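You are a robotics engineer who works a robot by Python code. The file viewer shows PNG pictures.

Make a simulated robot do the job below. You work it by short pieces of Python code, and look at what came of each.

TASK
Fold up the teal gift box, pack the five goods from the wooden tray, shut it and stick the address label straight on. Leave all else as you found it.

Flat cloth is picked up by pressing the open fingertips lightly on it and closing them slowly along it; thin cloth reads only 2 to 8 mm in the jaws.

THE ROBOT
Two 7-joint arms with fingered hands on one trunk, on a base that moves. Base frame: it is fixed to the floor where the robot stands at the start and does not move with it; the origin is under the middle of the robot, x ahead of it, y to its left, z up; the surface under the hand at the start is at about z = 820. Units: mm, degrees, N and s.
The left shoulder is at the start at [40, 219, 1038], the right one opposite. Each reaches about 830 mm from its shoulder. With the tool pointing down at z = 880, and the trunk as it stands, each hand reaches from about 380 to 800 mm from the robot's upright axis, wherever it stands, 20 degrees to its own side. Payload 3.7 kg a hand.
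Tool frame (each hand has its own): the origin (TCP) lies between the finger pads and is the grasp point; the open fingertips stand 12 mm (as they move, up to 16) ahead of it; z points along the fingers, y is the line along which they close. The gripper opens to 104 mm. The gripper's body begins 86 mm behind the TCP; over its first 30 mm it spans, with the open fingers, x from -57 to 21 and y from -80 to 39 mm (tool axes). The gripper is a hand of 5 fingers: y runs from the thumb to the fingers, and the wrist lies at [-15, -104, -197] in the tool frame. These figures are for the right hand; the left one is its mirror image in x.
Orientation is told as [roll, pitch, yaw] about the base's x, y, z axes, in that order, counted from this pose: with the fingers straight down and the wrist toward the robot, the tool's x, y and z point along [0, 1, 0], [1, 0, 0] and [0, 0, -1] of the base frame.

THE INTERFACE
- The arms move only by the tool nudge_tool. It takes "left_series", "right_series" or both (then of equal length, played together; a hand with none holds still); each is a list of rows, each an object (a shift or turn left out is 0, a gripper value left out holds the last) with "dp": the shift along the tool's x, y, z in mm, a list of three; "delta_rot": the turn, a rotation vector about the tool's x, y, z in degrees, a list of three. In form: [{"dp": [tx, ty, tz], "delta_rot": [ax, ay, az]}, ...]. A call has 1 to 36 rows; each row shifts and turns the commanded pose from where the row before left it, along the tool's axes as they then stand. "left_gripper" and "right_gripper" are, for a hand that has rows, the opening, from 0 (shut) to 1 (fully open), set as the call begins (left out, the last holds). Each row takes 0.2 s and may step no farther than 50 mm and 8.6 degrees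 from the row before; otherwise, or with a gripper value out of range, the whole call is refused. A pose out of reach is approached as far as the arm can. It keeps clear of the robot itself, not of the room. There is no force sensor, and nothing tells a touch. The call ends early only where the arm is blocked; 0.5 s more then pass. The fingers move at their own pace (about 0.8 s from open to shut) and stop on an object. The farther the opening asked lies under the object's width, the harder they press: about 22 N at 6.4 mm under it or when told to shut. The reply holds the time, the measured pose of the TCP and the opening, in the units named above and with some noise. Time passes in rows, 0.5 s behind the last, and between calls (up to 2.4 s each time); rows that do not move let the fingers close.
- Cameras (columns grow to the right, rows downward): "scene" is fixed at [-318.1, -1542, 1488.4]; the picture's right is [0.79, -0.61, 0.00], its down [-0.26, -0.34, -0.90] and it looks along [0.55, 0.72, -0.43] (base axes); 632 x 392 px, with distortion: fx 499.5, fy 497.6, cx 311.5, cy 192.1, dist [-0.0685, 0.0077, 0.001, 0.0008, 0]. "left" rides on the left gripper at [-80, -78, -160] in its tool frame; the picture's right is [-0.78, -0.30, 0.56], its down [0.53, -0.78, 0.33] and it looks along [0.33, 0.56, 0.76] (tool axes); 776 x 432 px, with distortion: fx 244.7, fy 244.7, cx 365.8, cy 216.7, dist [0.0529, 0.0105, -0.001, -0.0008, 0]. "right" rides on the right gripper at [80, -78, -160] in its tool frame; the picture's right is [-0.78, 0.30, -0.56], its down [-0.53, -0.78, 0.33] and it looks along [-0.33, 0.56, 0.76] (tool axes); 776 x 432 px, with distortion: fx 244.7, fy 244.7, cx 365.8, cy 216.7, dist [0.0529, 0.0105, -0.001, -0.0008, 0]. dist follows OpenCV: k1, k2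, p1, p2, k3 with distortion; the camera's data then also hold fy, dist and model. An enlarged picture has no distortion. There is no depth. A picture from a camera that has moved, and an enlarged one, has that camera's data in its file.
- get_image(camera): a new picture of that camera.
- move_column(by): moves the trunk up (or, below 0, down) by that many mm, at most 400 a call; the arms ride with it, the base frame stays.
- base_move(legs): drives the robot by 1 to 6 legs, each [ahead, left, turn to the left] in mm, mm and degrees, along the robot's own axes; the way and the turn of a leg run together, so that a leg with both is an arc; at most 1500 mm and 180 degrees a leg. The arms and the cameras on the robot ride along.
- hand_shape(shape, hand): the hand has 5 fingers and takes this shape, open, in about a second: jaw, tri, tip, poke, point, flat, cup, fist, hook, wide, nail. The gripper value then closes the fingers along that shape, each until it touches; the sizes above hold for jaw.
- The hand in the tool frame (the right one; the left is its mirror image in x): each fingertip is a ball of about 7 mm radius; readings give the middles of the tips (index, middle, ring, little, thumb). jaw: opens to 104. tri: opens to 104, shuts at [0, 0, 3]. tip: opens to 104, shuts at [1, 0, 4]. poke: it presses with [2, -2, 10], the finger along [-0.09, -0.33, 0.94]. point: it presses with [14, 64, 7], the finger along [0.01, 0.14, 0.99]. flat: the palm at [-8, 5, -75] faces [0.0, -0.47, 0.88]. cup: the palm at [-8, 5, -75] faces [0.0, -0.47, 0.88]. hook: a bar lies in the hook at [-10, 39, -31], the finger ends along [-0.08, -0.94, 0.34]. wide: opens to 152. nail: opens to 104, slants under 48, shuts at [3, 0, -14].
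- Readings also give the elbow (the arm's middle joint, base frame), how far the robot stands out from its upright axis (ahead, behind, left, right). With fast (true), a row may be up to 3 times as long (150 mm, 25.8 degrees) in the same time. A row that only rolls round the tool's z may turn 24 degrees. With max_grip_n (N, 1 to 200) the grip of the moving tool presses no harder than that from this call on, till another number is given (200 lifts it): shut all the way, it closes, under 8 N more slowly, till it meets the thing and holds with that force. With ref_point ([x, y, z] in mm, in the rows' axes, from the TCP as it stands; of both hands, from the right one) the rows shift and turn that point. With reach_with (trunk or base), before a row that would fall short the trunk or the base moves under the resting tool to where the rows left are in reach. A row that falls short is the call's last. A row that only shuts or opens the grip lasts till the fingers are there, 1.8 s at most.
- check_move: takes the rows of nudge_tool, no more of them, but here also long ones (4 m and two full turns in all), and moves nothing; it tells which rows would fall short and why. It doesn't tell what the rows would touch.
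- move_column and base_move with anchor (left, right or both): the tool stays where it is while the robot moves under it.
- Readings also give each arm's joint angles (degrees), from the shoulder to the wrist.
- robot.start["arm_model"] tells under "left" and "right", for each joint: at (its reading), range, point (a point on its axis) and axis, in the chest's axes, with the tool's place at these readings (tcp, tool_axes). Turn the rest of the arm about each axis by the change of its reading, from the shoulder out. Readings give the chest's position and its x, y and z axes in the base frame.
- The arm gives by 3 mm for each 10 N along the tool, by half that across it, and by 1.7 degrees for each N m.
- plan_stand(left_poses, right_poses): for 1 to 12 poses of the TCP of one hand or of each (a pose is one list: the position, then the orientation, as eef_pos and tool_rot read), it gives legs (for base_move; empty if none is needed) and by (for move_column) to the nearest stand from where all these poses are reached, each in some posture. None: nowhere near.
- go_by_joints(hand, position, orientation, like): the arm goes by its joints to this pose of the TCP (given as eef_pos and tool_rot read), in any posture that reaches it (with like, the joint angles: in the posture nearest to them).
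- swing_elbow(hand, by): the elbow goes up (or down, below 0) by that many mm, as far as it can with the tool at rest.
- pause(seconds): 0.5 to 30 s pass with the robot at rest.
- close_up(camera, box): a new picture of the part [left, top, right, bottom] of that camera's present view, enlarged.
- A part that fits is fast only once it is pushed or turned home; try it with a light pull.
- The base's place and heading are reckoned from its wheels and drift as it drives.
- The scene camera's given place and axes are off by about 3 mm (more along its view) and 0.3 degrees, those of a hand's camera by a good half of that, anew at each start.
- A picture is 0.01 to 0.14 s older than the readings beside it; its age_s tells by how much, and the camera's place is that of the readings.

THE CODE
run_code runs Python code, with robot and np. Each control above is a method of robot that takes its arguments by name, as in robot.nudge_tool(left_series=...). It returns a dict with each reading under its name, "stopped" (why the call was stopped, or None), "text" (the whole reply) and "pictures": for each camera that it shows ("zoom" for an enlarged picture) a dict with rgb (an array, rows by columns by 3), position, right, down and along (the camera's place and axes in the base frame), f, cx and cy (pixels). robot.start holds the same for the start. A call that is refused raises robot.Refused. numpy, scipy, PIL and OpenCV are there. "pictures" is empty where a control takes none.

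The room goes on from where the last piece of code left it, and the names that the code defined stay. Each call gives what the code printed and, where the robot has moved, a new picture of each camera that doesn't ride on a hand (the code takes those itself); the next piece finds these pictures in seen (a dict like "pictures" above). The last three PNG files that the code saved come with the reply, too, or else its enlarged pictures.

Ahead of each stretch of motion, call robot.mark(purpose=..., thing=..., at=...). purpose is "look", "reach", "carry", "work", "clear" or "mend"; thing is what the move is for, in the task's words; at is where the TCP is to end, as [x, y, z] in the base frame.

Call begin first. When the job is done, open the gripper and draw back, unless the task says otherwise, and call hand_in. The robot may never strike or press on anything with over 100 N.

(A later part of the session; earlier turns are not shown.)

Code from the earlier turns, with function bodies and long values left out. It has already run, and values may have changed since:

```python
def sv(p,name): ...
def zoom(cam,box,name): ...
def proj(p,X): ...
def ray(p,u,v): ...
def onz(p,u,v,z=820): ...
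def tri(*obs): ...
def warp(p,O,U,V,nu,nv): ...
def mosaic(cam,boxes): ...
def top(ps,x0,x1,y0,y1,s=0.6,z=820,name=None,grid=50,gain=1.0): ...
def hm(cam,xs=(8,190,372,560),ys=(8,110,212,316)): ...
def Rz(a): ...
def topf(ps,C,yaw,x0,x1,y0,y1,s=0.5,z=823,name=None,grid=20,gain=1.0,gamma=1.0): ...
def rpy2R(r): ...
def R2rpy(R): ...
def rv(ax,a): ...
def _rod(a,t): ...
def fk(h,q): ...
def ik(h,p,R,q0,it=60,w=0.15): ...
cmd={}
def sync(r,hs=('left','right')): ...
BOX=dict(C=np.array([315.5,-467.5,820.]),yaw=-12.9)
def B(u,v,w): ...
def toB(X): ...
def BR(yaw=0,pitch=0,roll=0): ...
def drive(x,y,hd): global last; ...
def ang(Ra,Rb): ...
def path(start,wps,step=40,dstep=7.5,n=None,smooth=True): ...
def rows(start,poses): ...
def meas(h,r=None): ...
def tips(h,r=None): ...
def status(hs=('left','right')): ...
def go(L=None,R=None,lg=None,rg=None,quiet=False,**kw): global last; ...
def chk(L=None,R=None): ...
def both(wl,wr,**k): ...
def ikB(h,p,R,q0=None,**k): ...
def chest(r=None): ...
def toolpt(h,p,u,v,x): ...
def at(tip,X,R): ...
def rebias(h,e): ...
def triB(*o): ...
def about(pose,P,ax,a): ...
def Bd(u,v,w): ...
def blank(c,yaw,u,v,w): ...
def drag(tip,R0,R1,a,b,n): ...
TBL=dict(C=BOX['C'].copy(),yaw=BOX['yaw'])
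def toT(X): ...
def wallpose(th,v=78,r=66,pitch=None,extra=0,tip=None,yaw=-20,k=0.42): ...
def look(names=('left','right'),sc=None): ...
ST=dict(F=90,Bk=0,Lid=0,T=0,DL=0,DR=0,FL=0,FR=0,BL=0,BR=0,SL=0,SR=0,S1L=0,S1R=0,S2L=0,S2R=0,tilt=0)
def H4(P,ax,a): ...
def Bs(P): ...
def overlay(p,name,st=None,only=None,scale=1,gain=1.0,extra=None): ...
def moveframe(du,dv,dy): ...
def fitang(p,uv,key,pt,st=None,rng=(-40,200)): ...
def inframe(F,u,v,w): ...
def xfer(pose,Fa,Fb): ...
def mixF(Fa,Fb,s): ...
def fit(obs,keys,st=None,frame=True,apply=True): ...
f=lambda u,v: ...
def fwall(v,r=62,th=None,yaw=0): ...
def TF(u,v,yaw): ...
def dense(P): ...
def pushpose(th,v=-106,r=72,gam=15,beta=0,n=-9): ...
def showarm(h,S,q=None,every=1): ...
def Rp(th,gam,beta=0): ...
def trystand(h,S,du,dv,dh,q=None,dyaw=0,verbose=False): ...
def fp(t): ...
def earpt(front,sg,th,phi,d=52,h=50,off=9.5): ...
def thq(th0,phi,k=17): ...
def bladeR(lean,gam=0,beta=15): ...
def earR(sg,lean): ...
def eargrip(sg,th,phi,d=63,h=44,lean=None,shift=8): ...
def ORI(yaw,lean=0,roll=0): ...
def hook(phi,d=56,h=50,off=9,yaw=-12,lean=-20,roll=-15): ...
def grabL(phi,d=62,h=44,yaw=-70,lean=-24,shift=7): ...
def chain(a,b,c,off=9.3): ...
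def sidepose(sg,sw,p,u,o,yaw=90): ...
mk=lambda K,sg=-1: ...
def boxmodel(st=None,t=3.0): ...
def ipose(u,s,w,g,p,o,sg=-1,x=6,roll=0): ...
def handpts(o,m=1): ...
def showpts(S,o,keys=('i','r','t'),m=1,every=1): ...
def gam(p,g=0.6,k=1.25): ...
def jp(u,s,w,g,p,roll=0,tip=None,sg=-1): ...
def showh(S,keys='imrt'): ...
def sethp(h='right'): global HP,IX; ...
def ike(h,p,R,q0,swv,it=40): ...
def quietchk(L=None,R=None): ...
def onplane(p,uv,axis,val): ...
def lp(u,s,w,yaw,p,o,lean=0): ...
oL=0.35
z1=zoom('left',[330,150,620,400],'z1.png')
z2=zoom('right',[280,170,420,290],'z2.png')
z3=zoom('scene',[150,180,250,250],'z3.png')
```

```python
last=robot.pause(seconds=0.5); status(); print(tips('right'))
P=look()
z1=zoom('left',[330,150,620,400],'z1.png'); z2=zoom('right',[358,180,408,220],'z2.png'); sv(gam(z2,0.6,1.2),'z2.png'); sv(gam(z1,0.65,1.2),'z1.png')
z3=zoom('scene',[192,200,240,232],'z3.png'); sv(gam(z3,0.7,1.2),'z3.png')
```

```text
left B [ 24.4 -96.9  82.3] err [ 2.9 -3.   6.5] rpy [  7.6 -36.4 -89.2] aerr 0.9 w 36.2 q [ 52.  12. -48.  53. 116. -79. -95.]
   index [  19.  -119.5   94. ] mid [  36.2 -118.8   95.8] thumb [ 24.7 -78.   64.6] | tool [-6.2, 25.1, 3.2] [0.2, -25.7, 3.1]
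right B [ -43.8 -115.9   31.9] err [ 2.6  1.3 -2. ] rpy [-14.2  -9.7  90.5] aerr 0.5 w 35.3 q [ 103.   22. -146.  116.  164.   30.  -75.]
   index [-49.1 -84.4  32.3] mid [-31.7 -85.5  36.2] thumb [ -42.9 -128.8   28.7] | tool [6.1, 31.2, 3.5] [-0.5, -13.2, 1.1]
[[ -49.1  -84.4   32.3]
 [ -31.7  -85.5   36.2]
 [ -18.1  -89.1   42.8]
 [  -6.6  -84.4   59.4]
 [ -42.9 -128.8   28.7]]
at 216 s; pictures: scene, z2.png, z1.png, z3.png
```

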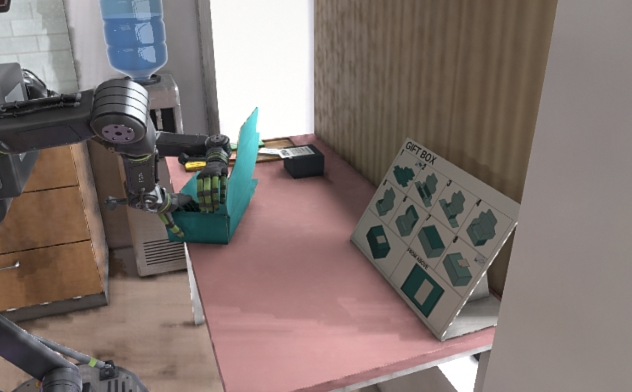

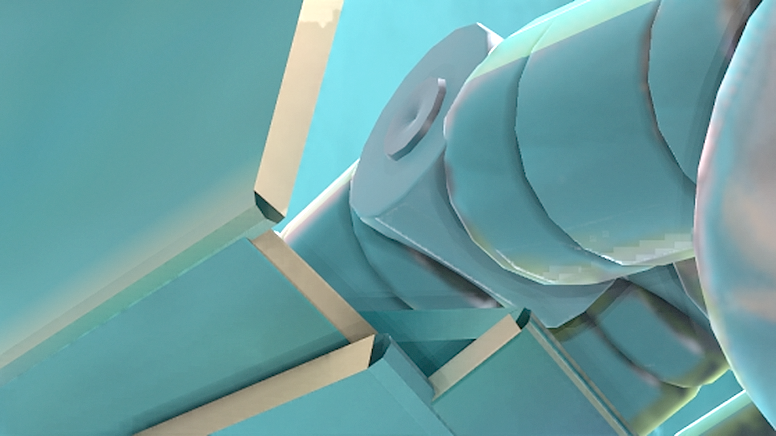

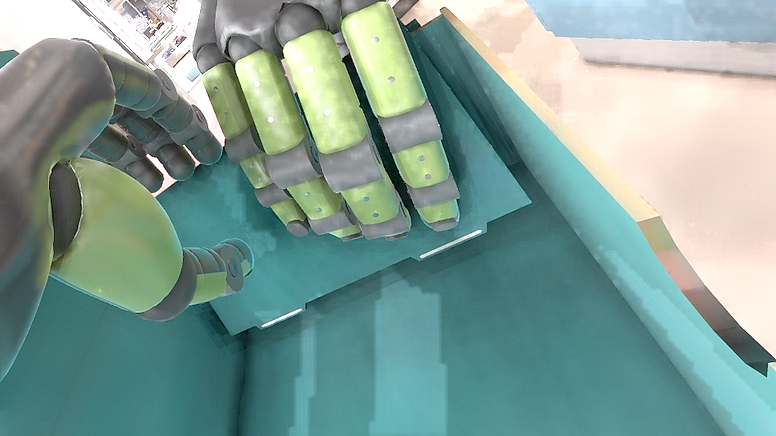

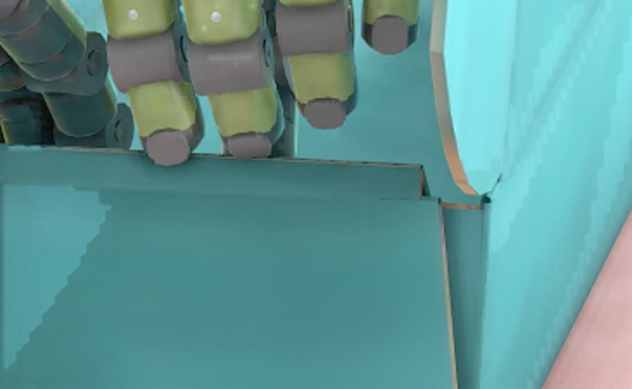

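```python
z1c=zoom('left',[450,140,530,200],'z1.png'); z2w=zoom('right',[280,170,420,290],'z2.png')
print('outer top',triB((z2,381,338),(z1c,338,152)))
sv(gam(z1c,0.55,1.3),'z1.png')
obs=[(z1,(232,336),'S2R',2),(z1,(532,203),'S2R',1),(z1,(446,12),'F',1),(z2w,(196,288),'SR',0),(z2w,(469,104),'F',1),(z2w,(506,152),'SR',1),(z2w,(553,141),'S1R',1),(z1,(246,348),'base',1)]
x=fit(obs[:-1],['F','S2R','SR'],st=dict(S1R=22,S2R=133))
overlay(gam(z1,0.65,1.2),'z3.png',scale=1.5,only=['SR','S1R','S2R','F','Bk']); overlay(gam(z2w,0.7,1.2),'z2.png',scale=1.5,only=['SR','S1R','S2R','F']); status(); print(boxmodel()['S1R'])
```

```text
outer top (array([ -82.9, -118.3,   85. ]), [2.9, 2.9])
frame [ 4.1  2.4 -3. ] {'F': np.float64(81.4), 'S2R': np.float64(131.8), 'SR': np.float64(90.6)} res mm [ 2.1 -0.4  1.9  2.2  1.6 -0.2  0.7 -0.7  0.9  1.8  0.6  0.8  0.3  2.1]
left B [ 25.5 -98.1  82.3] err [ 3.  -2.9  6.5] rpy [  7.6 -36.4 -86.2] aerr 0.9 w 36.2 q [ 52.  12. -48.  53. 116. -79. -95.]
   index [  21.3 -121.    94. ] mid [  38.4 -119.4   95.8] thumb [ 24.8 -79.2  64.6] | tool [-6.2, 25.1, 3.2] [0.2, -25.7, 3.1]
right B [ -41.6 -120.7   31.9] err [ 2.5  1.5 -2. ] rpy [-14.2  -9.7  93.5] aerr 0.5 w 35.3 q [ 103.   22. -146.  116.  164.   30.  -75.]
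   index [-48.6 -89.5  32.3] mid [-31.1 -89.7  36.2] thumb [ -40.1 -133.5   28.7] | tool [6.1, 31.2, 3.5] [-0.5, -13.2, 1.1]
[[ -76.  -123.8   82. ]
 [ -76.  -121.5   88.1]
 [  76.  -121.5   88.1]
 [  76.  -123.8   82. ]]
at 216 s; pictures: z1.png, z3.png, z2.png
```

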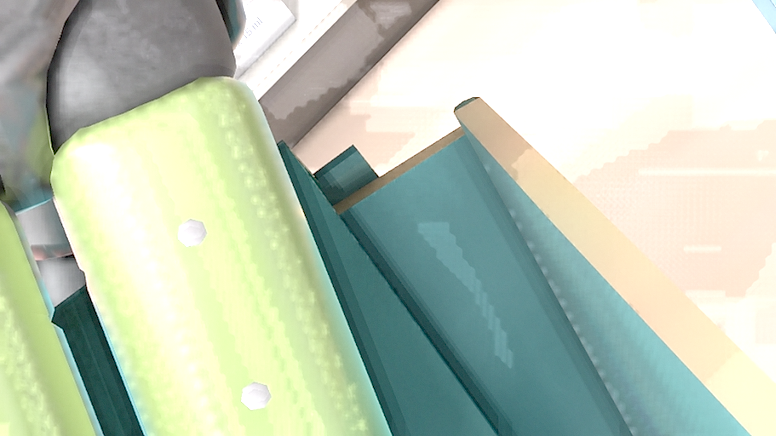

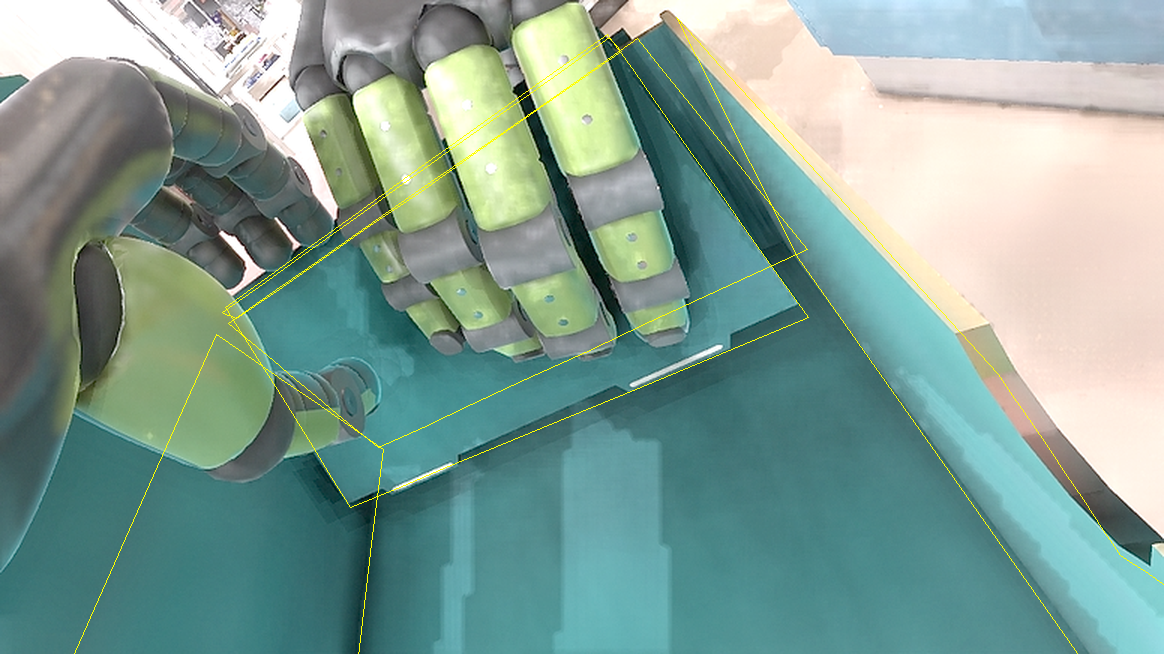

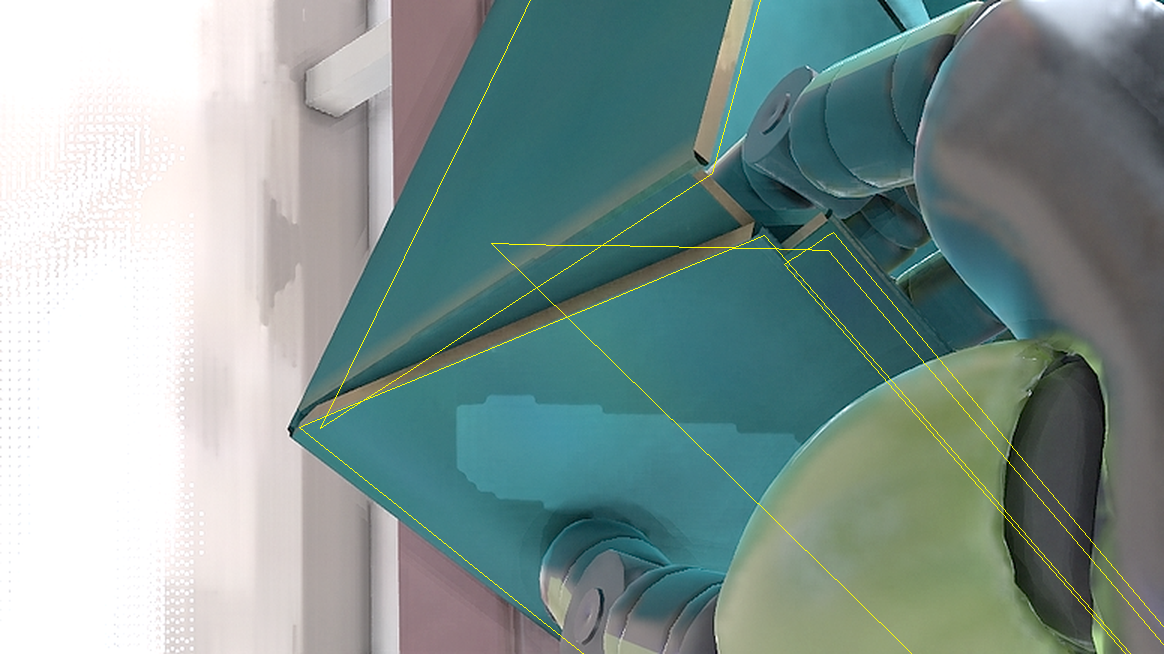

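```python
bL=np.array([2,-2.8,1.1])
def lpb(u,s,w,yaw=-89,p=36,lean=2):
    q=lp(u,s,w,yaw,p,oL,lean); return (q[0]-Bd(*bL),q[1])
Lp=[lpb(20,122,99,-87,36,5),lpb(19,128,99),lpb(18,127,93),lpb(18,125,88),lpb(18,122.5,83),lpb(18,120.5,79.5)]
t=quietchk(Lp); print(t)
robot.mark(purpose='work',thing='top of the right side wall of the gift box',at=[float(x) for x in Lp[-1][0]])
go(Lp,None); status(('right',))
z1=zoom('left',[330,150,620,400],'z1.png'); z2=zoom('right',[330,165,420,235],'z2.png'); z3=zoom('scene',[180,195,244,237],'z3.png')
sv(gam(z1,0.65,1.2),'z1.png'); sv(gam(z2,0.65,1.2),'z2.png'); sv(gam(z3,0.8,1.1),'z3.png'); print(tips('left'),tips('right'))
```

```text
every row is in reach
left B [  24.3 -100.9   77. ] err [ 2.3 -5.8 10.4] rpy [  3.4 -37.3 -90.8] aerr 1.5 w 40.2 q [  58.    4.  -49.   34.  116.  -90. -102.]
   index [  18.8 -129.1   91.4] mid [  36.  -127.2   92.7] thumb [ 25.  -82.4  59. ] | tool [-5.4, 31.2, 5.3] [0.2, -25.7, 3.1]
right B [ -42.3 -122.2   33. ] err [ 1.8 -0.  -0.9] rpy [-14.2  -9.6  93.6] aerr 0.3 w 34.7 q [ 103.   22. -146.  116.  164.   30.  -75.]
   index [-49.3 -91.   33.4] mid [-32.5 -92.3  36.4] thumb [ -41.7 -134.3   30.6] | tool [6.1, 31.2, 3.5] [0.3, -12.4, 0.3]
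[[  18.8 -129.1   91.4]
 [  36.  -127.2   92.7]
 [  51.9 -122.1   94.7]
 [  64.6 -114.8  105.4]
 [  25.   -82.4   59. ]] [[ -49.3  -91.    33.4]
 [ -32.5  -92.3   36.4]
 [ -17.5  -95.3   43.8]
 [  -5.2  -90.7   61. ]
 [ -41.7 -134.3   30.6]]
at 217 s; pictures: scene, z1.png, z2.png, z3.png
```

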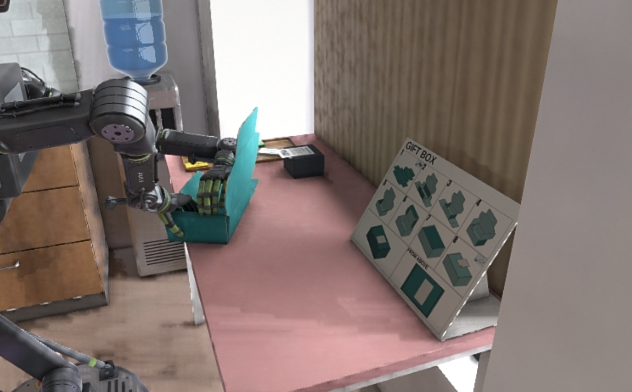

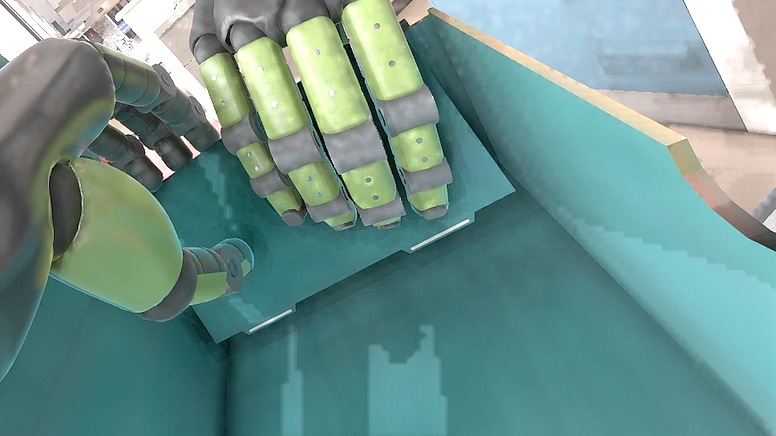

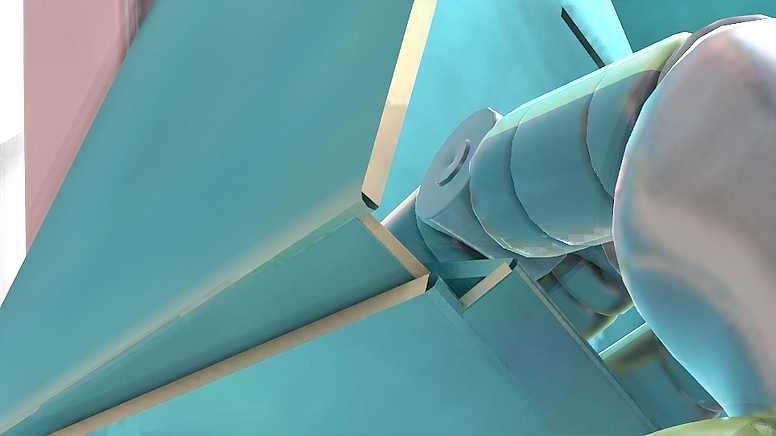

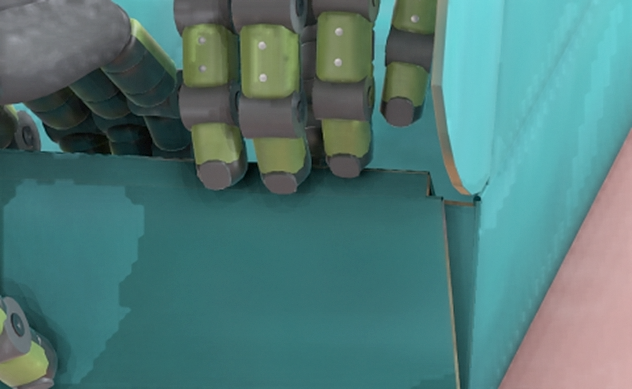

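```python
go(None,[cmd['right']]*2,rg=0.62); status(('left',))
z1=zoom('left',[330,150,620,400],'z1.png'); z2=zoom('right',[330,165,420,235],'z2.png'); z3=zoom('scene',[180,195,244,237],'z3.png')
sv(gam(z1,0.65,1.2),'z1.png'); sv(gam(z2,0.65,1.2),'z2.png'); sv(gam(z3,0.8,1.1),'z3.png'); print(tips('left'),tips('right'))
```

```text
right B [ -41.3 -120.2   34. ] err [2.9 2.  0.1] rpy [-14.2  -9.9  93.7] aerr 0.4 w 63.9 q [ 103.   22. -146.  116.  164.   30.  -75.]
   index [-49.2 -80.4  35.9] mid [-32.7 -80.5  39.2] thumb [ -38.3 -159.    24.6] | tool [6.4, 40.0, 3.6] [0.2, -39.9, 2.6]
left B [ 24.4 -96.5  66.6] err [ 2.3 -1.4 -0. ] rpy [  2.6 -36.2 -90.1] aerr 0.5 w 34.9 q [  58.    4.  -50.   33.  115.  -90. -102.]
   index [  18.5 -118.    76.4] mid [  35.5 -118.4   78.6] thumb [ 24.7 -77.6  48.9] | tool [-6.0, 23.1, 4.5] [0.2, -25.7, 3.1]
[[  18.5 -118.    76.4]
 [  35.5 -118.4   78.6]
 [  51.6 -116.6   82.6]
 [  65.  -110.8   94.3]
 [  24.7  -77.6   48.9]] [[ -49.2  -80.4   35.9]
 [ -32.7  -80.5   39.2]
 [ -16.3  -80.6   47.5]
 [  -5.6  -80.4   62.5]
 [ -38.3 -159.    24.6]]
at 219 s; pictures: scene, z1.png, z2.png, z3.png
```

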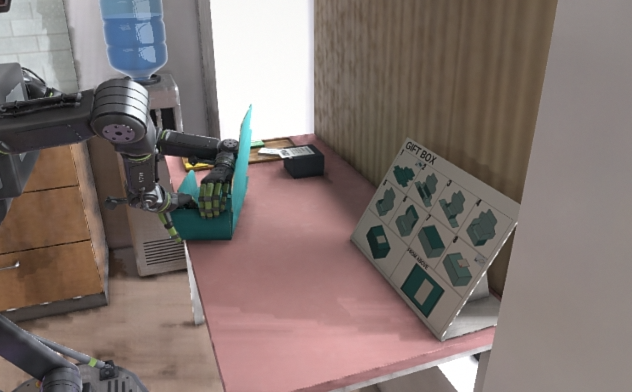

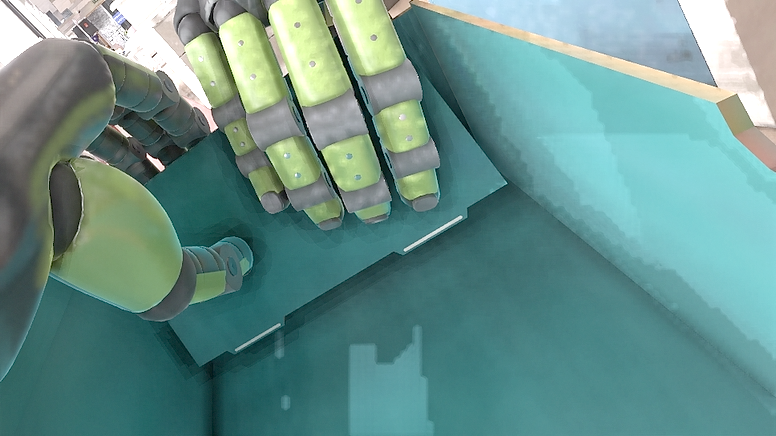

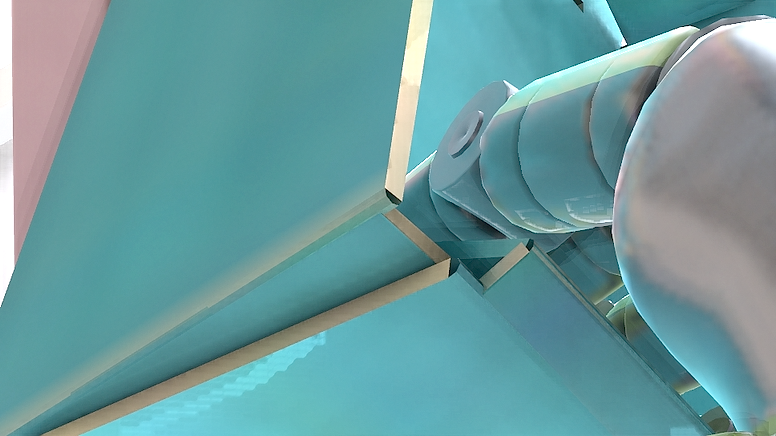

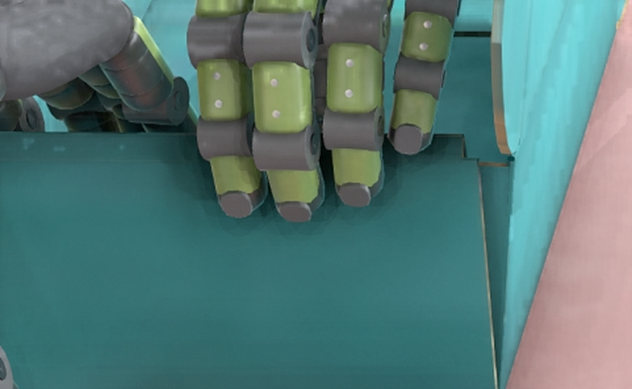

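```python
P=look(); l,rr=P['left'],P['right']
z2w=zoom('right',[280,170,420,290],'z2.png')
sv(gam(z2w,0.7,1.2),'z2.png'); overlay(gam(l,0.7,1.2),'left.png',scale=1.5); overlay(gam(rr,0.7,1.2),'right.png',scale=1.5)
```

```text
at 219 s; pictures: z2.png, left.png, right.png
```

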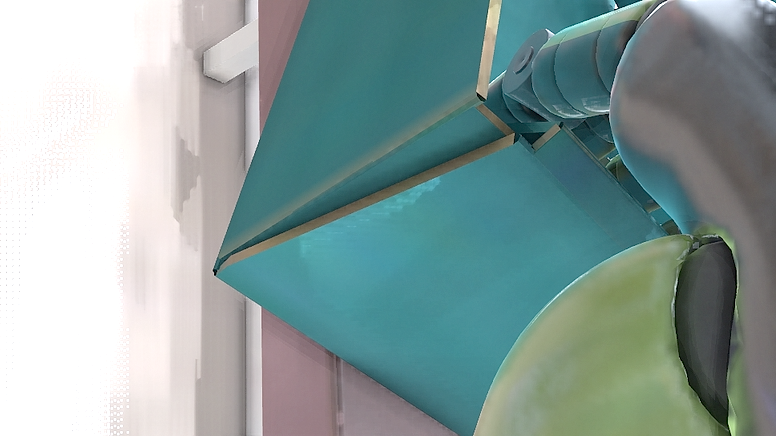

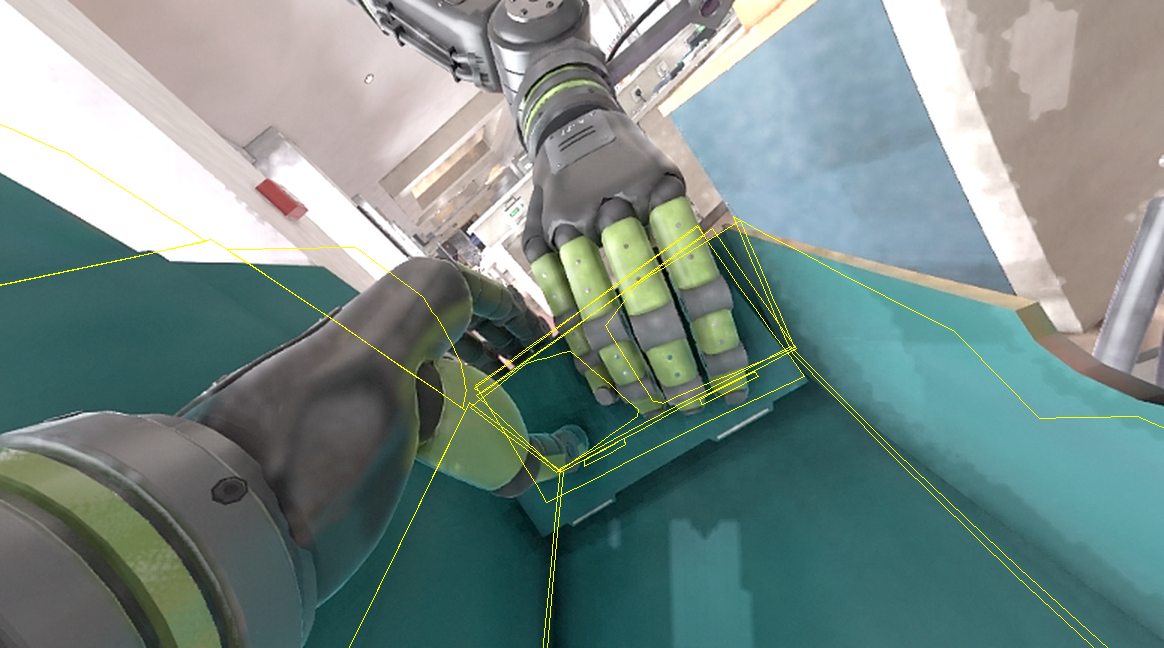

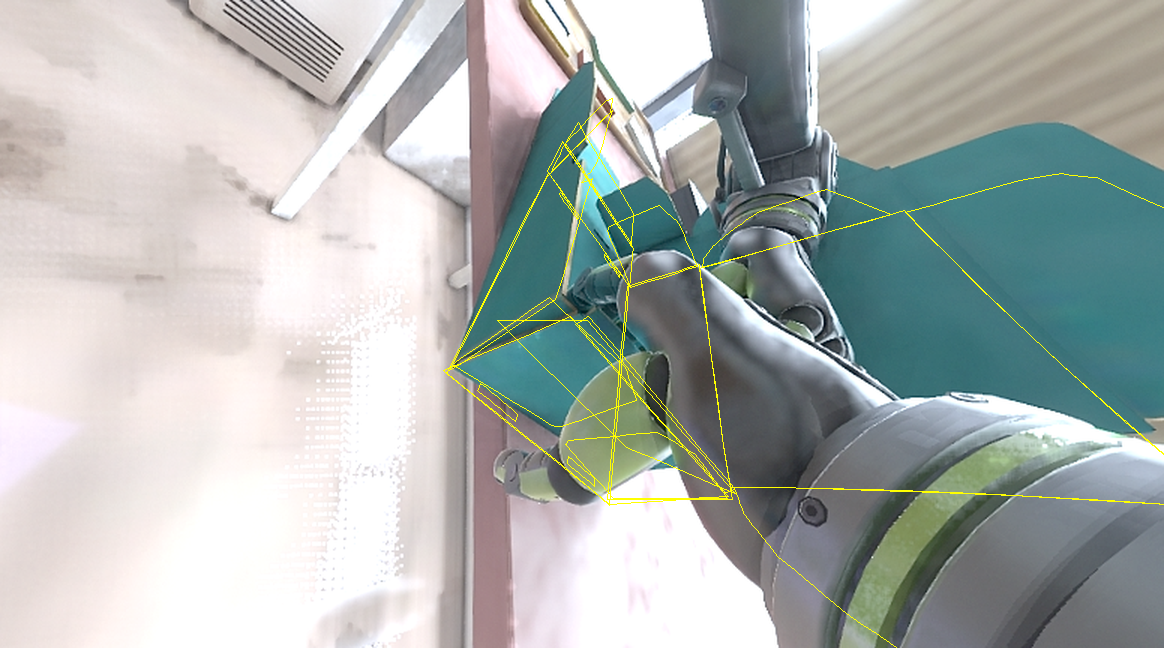

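```python
obs=[(z1,(201,367),'S2R',2),(z1,(508,183),'S2R',1),(z1,(414,3),'F',1),(z1,(735,135),'F',2),(z2w,(215,273),'SR',0),(z2w,(482,95),'F',1),(z2w,(518,137),'SR',1),(z2w,(561,125),'S1R',1),(rr,f(591,62),'FL',3),(rr,f(650,178),'BL',3),(l,f(1020,310),'F',2)]
obs.pop(3)
x=fit(obs,['F','S2R','SR','BL'],st=dict(S1R=25,S2R=125))
overlay(gam(l,0.7,1.2),'left.png',scale=1.5); overlay(gam(rr,0.7,1.2),'right.png',scale=1.5); overlay(gam(z2w,0.7,1.2),'z2.png',scale=1.5,only=['SR','S1R','S2R','F']); status(); print(toT(BOX['C']),BOX['yaw']-TBL['yaw']); print(tips('left'),tips('right'))
```

```text
frame [-10.8  13.6   6.8] {'F': np.float64(82.1), 'S2R': np.float64(130.5), 'SR': np.float64(92.0), 'BL': np.float64(77.2)} res mm [ 1.5  0.3 -0.3  1.4 -0.8 -0.2 -0.2  0.3  0.6  3.2 -0.2  0.2 -0.6  1.1 -3.4  5.3 -3.5 -0.4  3.3  0.2]
left B [  21.9 -113.5   66.6] err [ 2.2 -1.7 -0. ] rpy [  2.6 -36.2 -96.9] aerr 0.5 w 34.9 q [  58.    4.  -50.   33.  115.  -90. -102.]
   index [  13.6 -134.2   76.4] mid [  30.3 -136.5   78.6] thumb [ 24.5 -94.8  48.9] | tool [-6.0, 23.1, 4.5] [0.2, -25.7, 3.1]
right B [ -46.1 -129.3   34. ] err [3.1 1.6 0.1] rpy [-14.2  -9.9  86.9] aerr 0.4 w 63.9 q [ 103.   22. -146.  116.  164.   30.  -75.]
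   index [-49.2 -88.8  35.9] mid [-32.9 -90.9  39.2] thumb [ -47.7 -168.1   24.6] | tool [6.4, 40.0, 3.6] [0.2, -39.9, 2.6]
[30.7 64.6  0. ] -20.412236299155005
[[  13.6 -134.2   76.4]
 [  30.3 -136.5   78.6]
 [  46.6 -136.7   82.6]
 [  60.6 -132.5   94.3]
 [  24.5  -94.8   48.9]] [[ -49.2  -88.8   35.9]
 [ -32.9  -90.9   39.2]
 [ -16.6  -92.9   47.5]
 [  -6.   -93.9   62.5]
 [ -47.7 -168.1   24.6]]
at 219 s; pictures: left.png, right.png, z2.png
```

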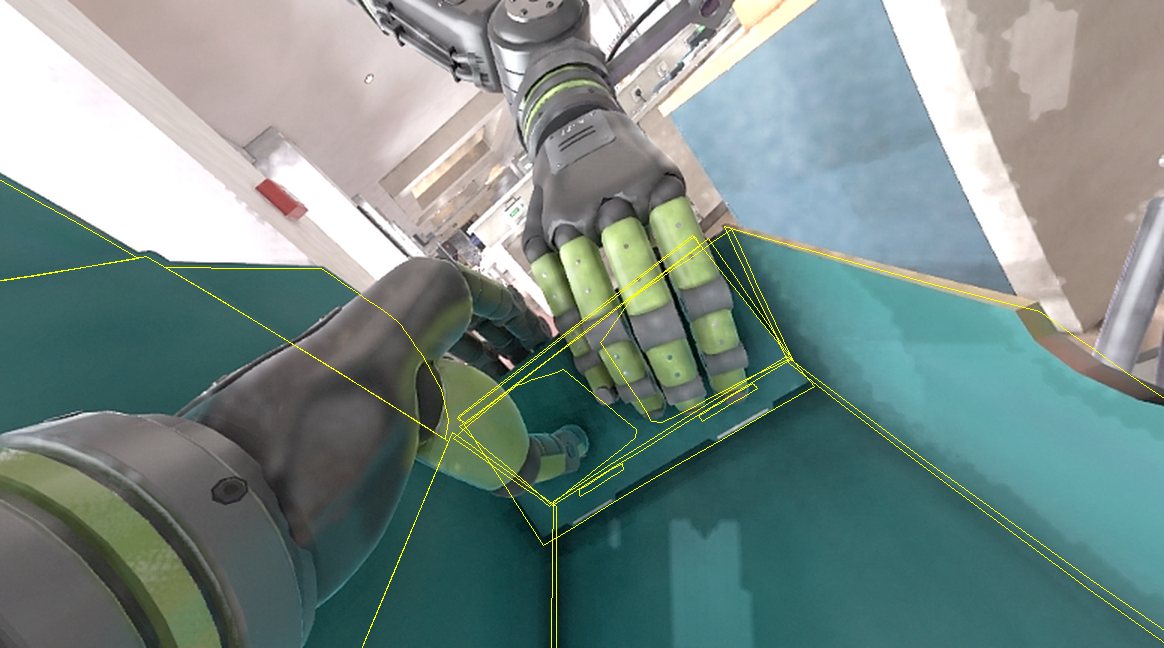

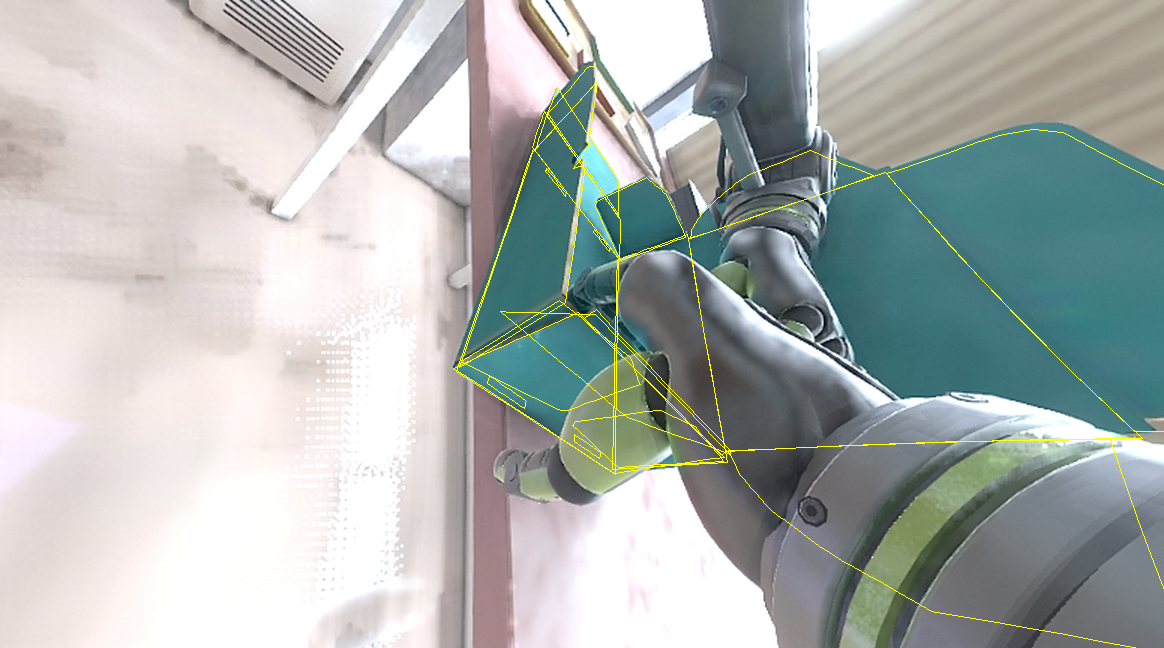

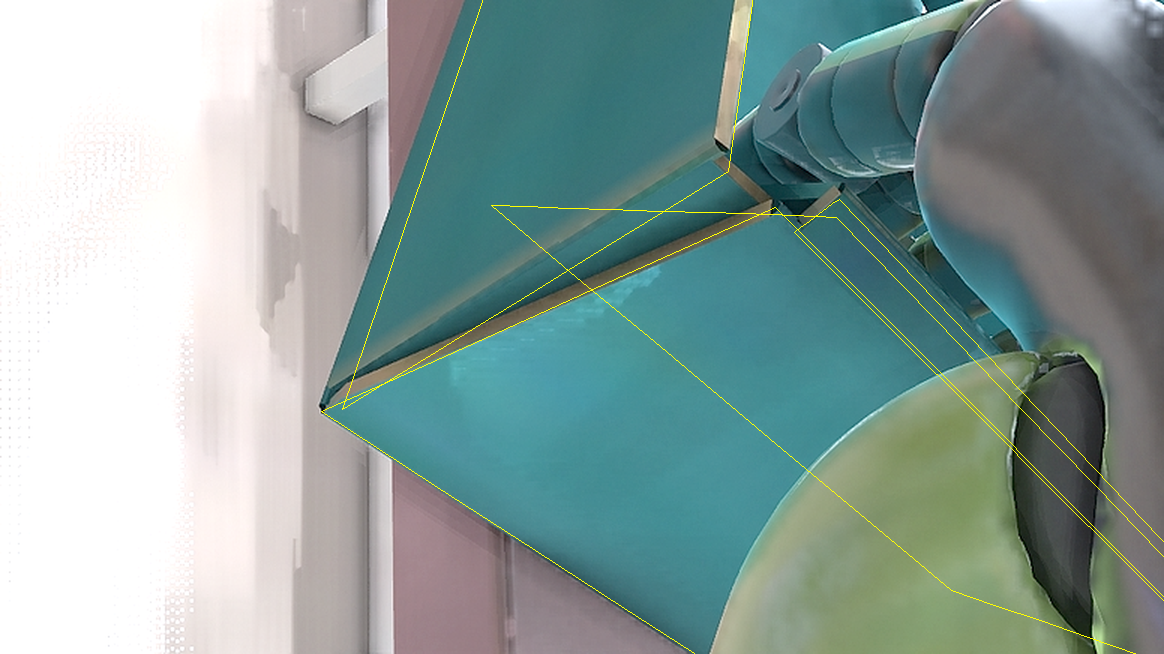

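```python
pr=cmd['right']; Rb=[(pr[0]+Bd(0,2.5,0),pr[1]),(pr[0]+Bd(0,5,0),pr[1])]
Lp=path(cmd['left'],[lpb(14,137,92,-95,35,2),lpb(16,133,104,-92,33,1),lpb(17,123.5,103,-90,32,0)],step=12)
t=quietchk(Lp,Rb); print(t)
robot.mark(purpose='mend',thing='top of the right side wall of the gift box',at=[float(x) for x in Lp[-1][0]])
go(Lp,Rb)
z1=zoom('left',[330,150,620,400],'z1.png'); z2=zoom('right',[280,170,420,290],'z2.png'); z3=zoom('scene',[180,190,244,232],'z3.png')
ST.update(SR=90.5,S2R=125)
overlay(gam(z1,0.65,1.2),'z1.png',scale=1.5,only=['S1R','S2R','F']); overlay(gam(z2,0.7,1.2),'z2.png',scale=1.5,only=['SR','S1R','F']); sv(gam(z3,0.8,1.1),'z3.png'); print(tips('left'),tips('right'))
```

```text
every row is in reach
left B [ 22.9 -99.6  91.6] err [ 1.9 -2.1  0.1] rpy [  0.2 -32.2 -89.9] aerr 0.3 w 36.2 q [ 56.  11. -49.  50. 113. -83. -88.]
   index [  16.9 -122.1  101.4] mid [  33.9 -122.4  101.7] thumb [ 23.  -79.5  75.3] | tool [-6.0, 24.3, 3.7] [0.2, -25.7, 3.1]
right B [ -47.1 -123.9   34.4] err [2.1 2.  0.5] rpy [-14.2  -9.8  86.8] aerr 0.4 w 62.2 q [ 103.   21. -146.  116.  164.   30.  -75.]
   index [-50.8 -85.   37.3] mid [-33.8 -85.5  39.5] thumb [ -48.8 -162.7   25.1] | tool [6.6, 38.5, 2.2] [0.2, -39.9, 2.6]
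[[  16.9 -122.1  101.4]
 [  33.9 -122.4  101.7]
 [  50.2 -121.2  105.2]
 [  64.2 -116.5  116.8]
 [  23.   -79.5   75.3]] [[ -50.8  -85.    37.3]
 [ -33.8  -85.5   39.5]
 [ -17.5  -87.5   47.8]
 [  -6.9  -88.5   62.8]
 [ -48.8 -162.7   25.1]]
at 221 s; pictures: scene, z1.png, z2.png, z3.png
```

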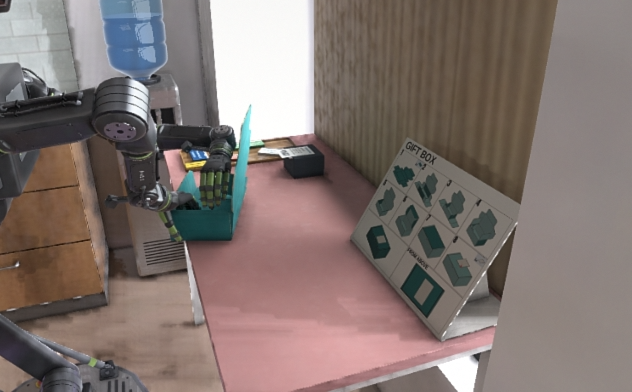

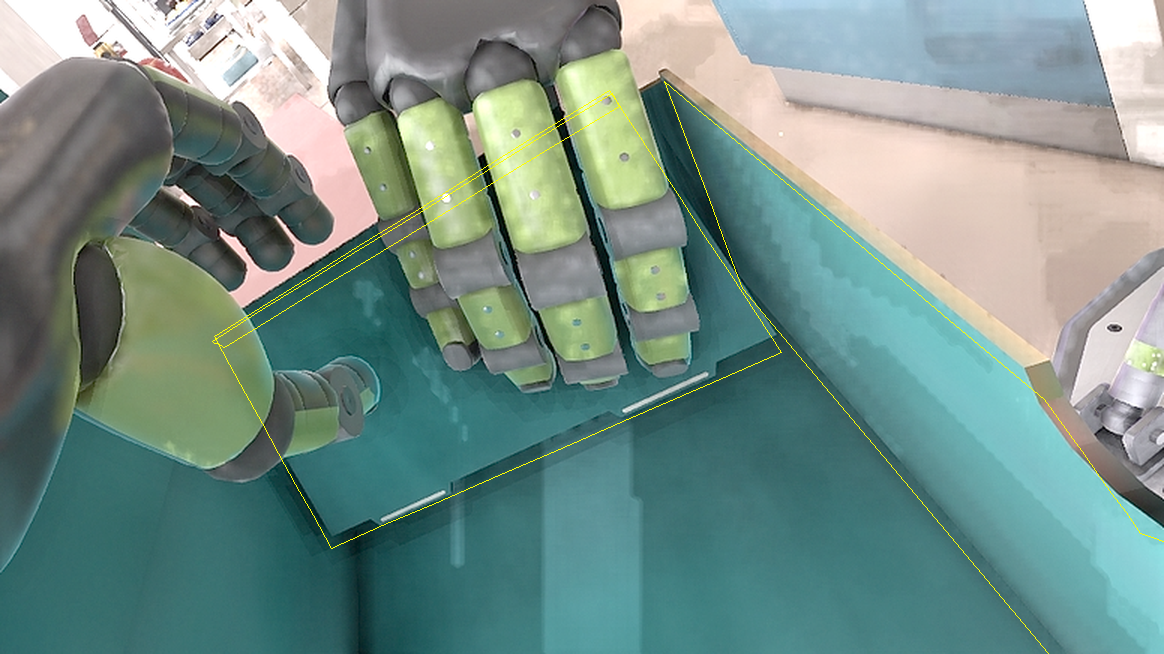

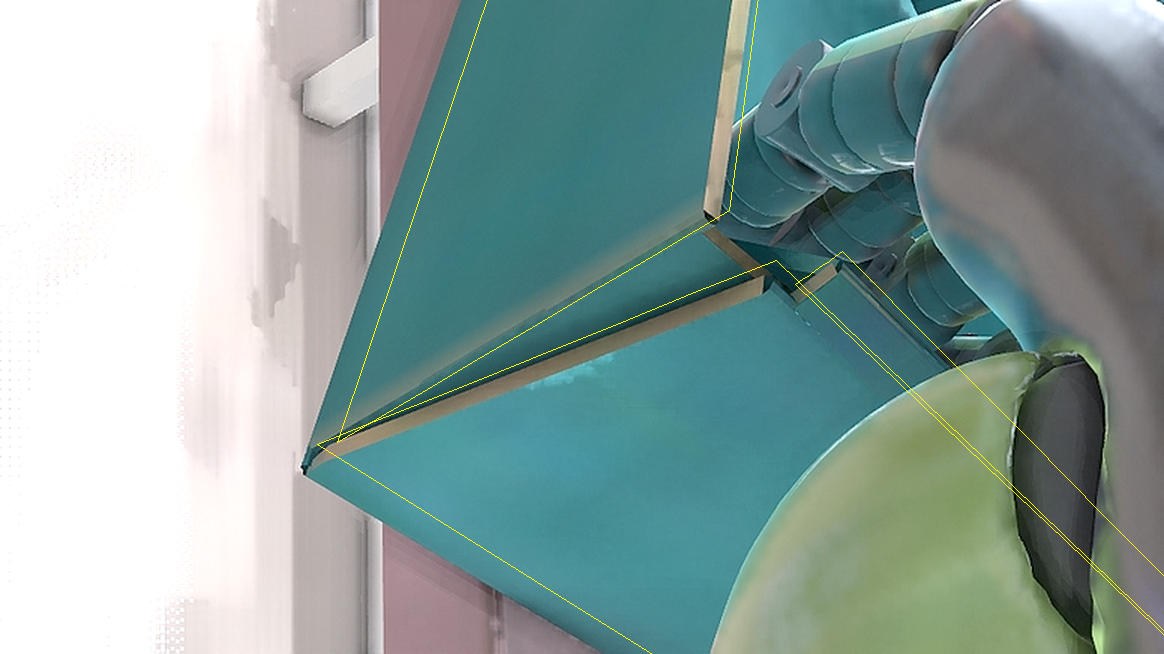

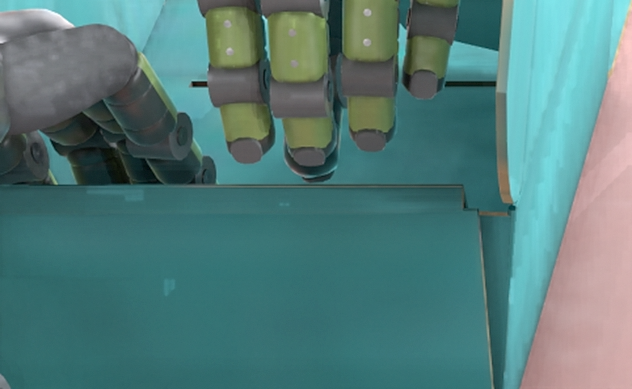

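```python
Lp=[lpb(17,s_,w_,-90,32,0) for s_,w_ in ((125.5,97),(125,92),(123.5,87),(121.5,82),(119.5,77.5))]
robot.mark(purpose='work',thing='top of the right side wall of the gift box',at=[float(x) for x in Lp[-1][0]])
go(Lp,None); status(('right',))
z1=zoom('left',[330,150,620,400],'z1.png'); z2=zoom('right',[330,170,420,240],'z2.png'); z3=zoom('scene',[180,190,244,232],'z3.png')
sv(gam(z1,0.65,1.2),'z1.png'); sv(gam(z2,0.65,1.2),'z2.png'); sv(gam(z3,0.8,1.1),'z3.png'); print(tips('left'),tips('right'))
```

```text
left B [ 22.4 -97.   81.4] err [ 1.4 -3.5 15.4] rpy [  0.9 -34.2 -90.5] aerr 2.3 w 39.2 q [ 55.  10. -48.  44. 114. -85. -93.]
   index [  16.3 -124.6   93.7] mid [  33.3 -124.8   95.7] thumb [ 22.8 -77.5  64.4] | tool [-6.0, 29.8, 5.3] [0.2, -25.7, 3.1]
right B [ -48.1 -123.9   34.7] err [1.1 2.  0.8] rpy [-14.3  -9.9  86.9] aerr 0.4 w 63.3 q [ 103.   21. -146.  115.  164.   30.  -75.]
   index [-50.4 -84.6  35.8] mid [-34.9 -85.5  39.9] thumb [ -49.7 -162.7   25.3] | tool [5.7, 38.7, 4.4] [0.2, -39.9, 2.6]
[[  16.3 -124.6   93.7]
 [  33.3 -124.8   95.7]
 [  49.5 -118.3   96. ]
 [  63.4 -113.2  107.6]
 [  22.8  -77.5   64.4]] [[ -50.4  -84.6   35.8]
 [ -34.9  -85.5   39.9]
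 [ -18.6  -87.5   48.2]
 [  -8.   -88.5   63.3]
 [ -49.7 -162.7   25.3]]
at 222 s; pictures: scene, z1.png, z2.png, z3.png
```

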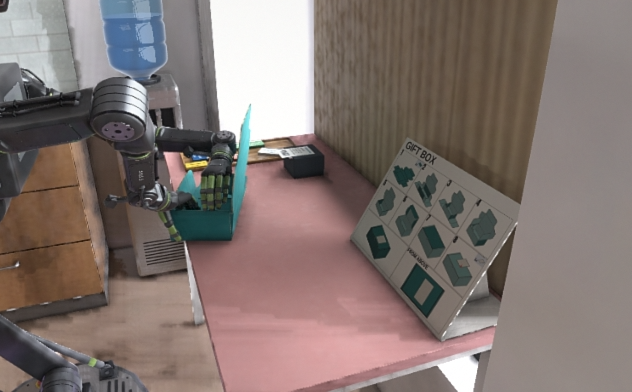

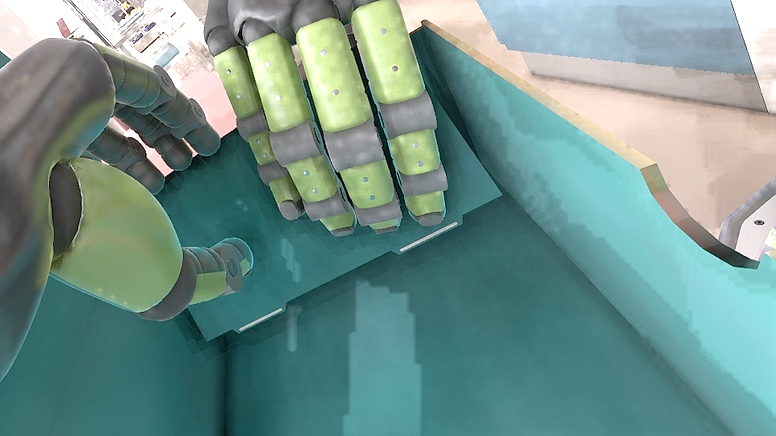

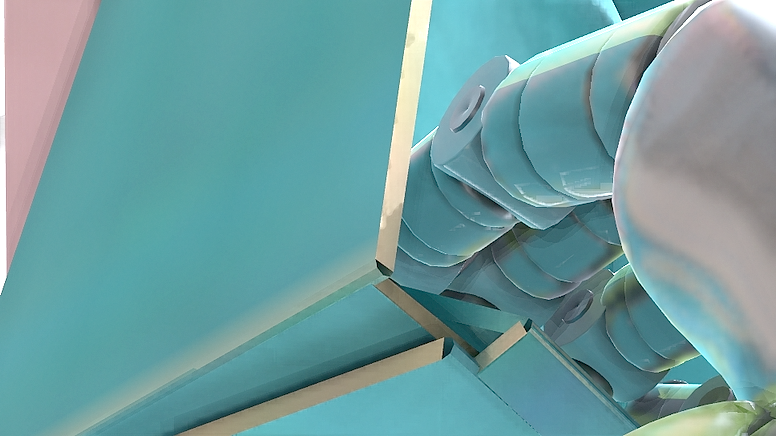

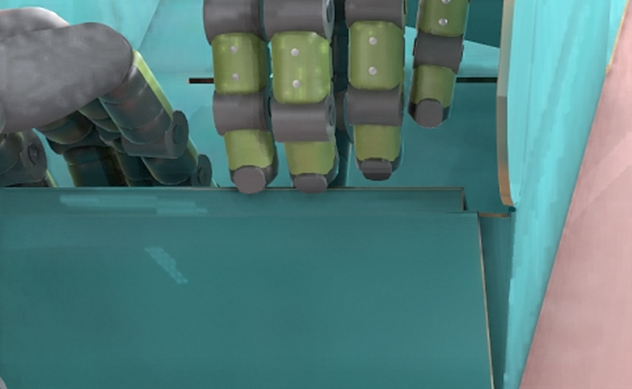

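```python
pr=cmd['right']; Rb=[(pr[0]+Bd(0,k,0),pr[1]) for k in (1.3,2.6,4)]
Lp=[lpb(17,s_,w_,-90,32,0) for s_,w_ in ((116,77.5),(112.5,77),(109,76.5))]
go(Lp,Rb)
z1=zoom('left',[330,150,620,400],'z1.png'); z2=zoom('right',[330,170,420,240],'z2.png'); z3=zoom('scene',[180,190,244,232],'z3.png')
sv(gam(z1,0.65,1.2),'z1.png'); sv(gam(z2,0.65,1.2),'z2.png'); sv(gam(z3,0.8,1.1),'z3.png'); print(tips('left'),tips('right'))
```

```text
left B [ 24.  -91.2  80.5] err [ 3.  -8.2 15.5] rpy [  1.1 -34.1 -90.9] aerr 2.3 w 37.7 q [ 56.  10. -50.  43. 116. -85. -95.]
   index [  18.1 -113.3   91.1] mid [  34.3 -118.9   93.2] thumb [ 24.6 -71.7  63.5] | tool [-5.7, 24.3, 3.5] [0.2, -25.7, 3.1]
right B [ -46.3 -122.4   33.7] err [ 2.8 -0.5 -0.2] rpy [-14.2 -10.   86.8] aerr 0.5 w 63.0 q [ 104.   19. -147.  115.  164.   30.  -73.]
   index [-48.6 -83.1  34.8] mid [-33.  -84.   38.9] thumb [ -48.  -161.2   24.2] | tool [5.7, 38.7, 4.4] [0.2, -39.9, 2.6]
[[  18.1 -113.3   91.1]
 [  34.3 -118.9   93.2]
 [  51.  -112.7   95.1]
 [  64.8 -107.6  106.8]
 [  24.6  -71.7   63.5]] [[ -48.6  -83.1   34.8]
 [ -33.   -84.    38.9]
 [ -16.8  -86.1   47.2]
 [  -6.1  -87.2   62.3]
 [ -48.  -161.2   24.2]]
at 224 s; pictures: scene, z1.png, z2.png, z3.png
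```

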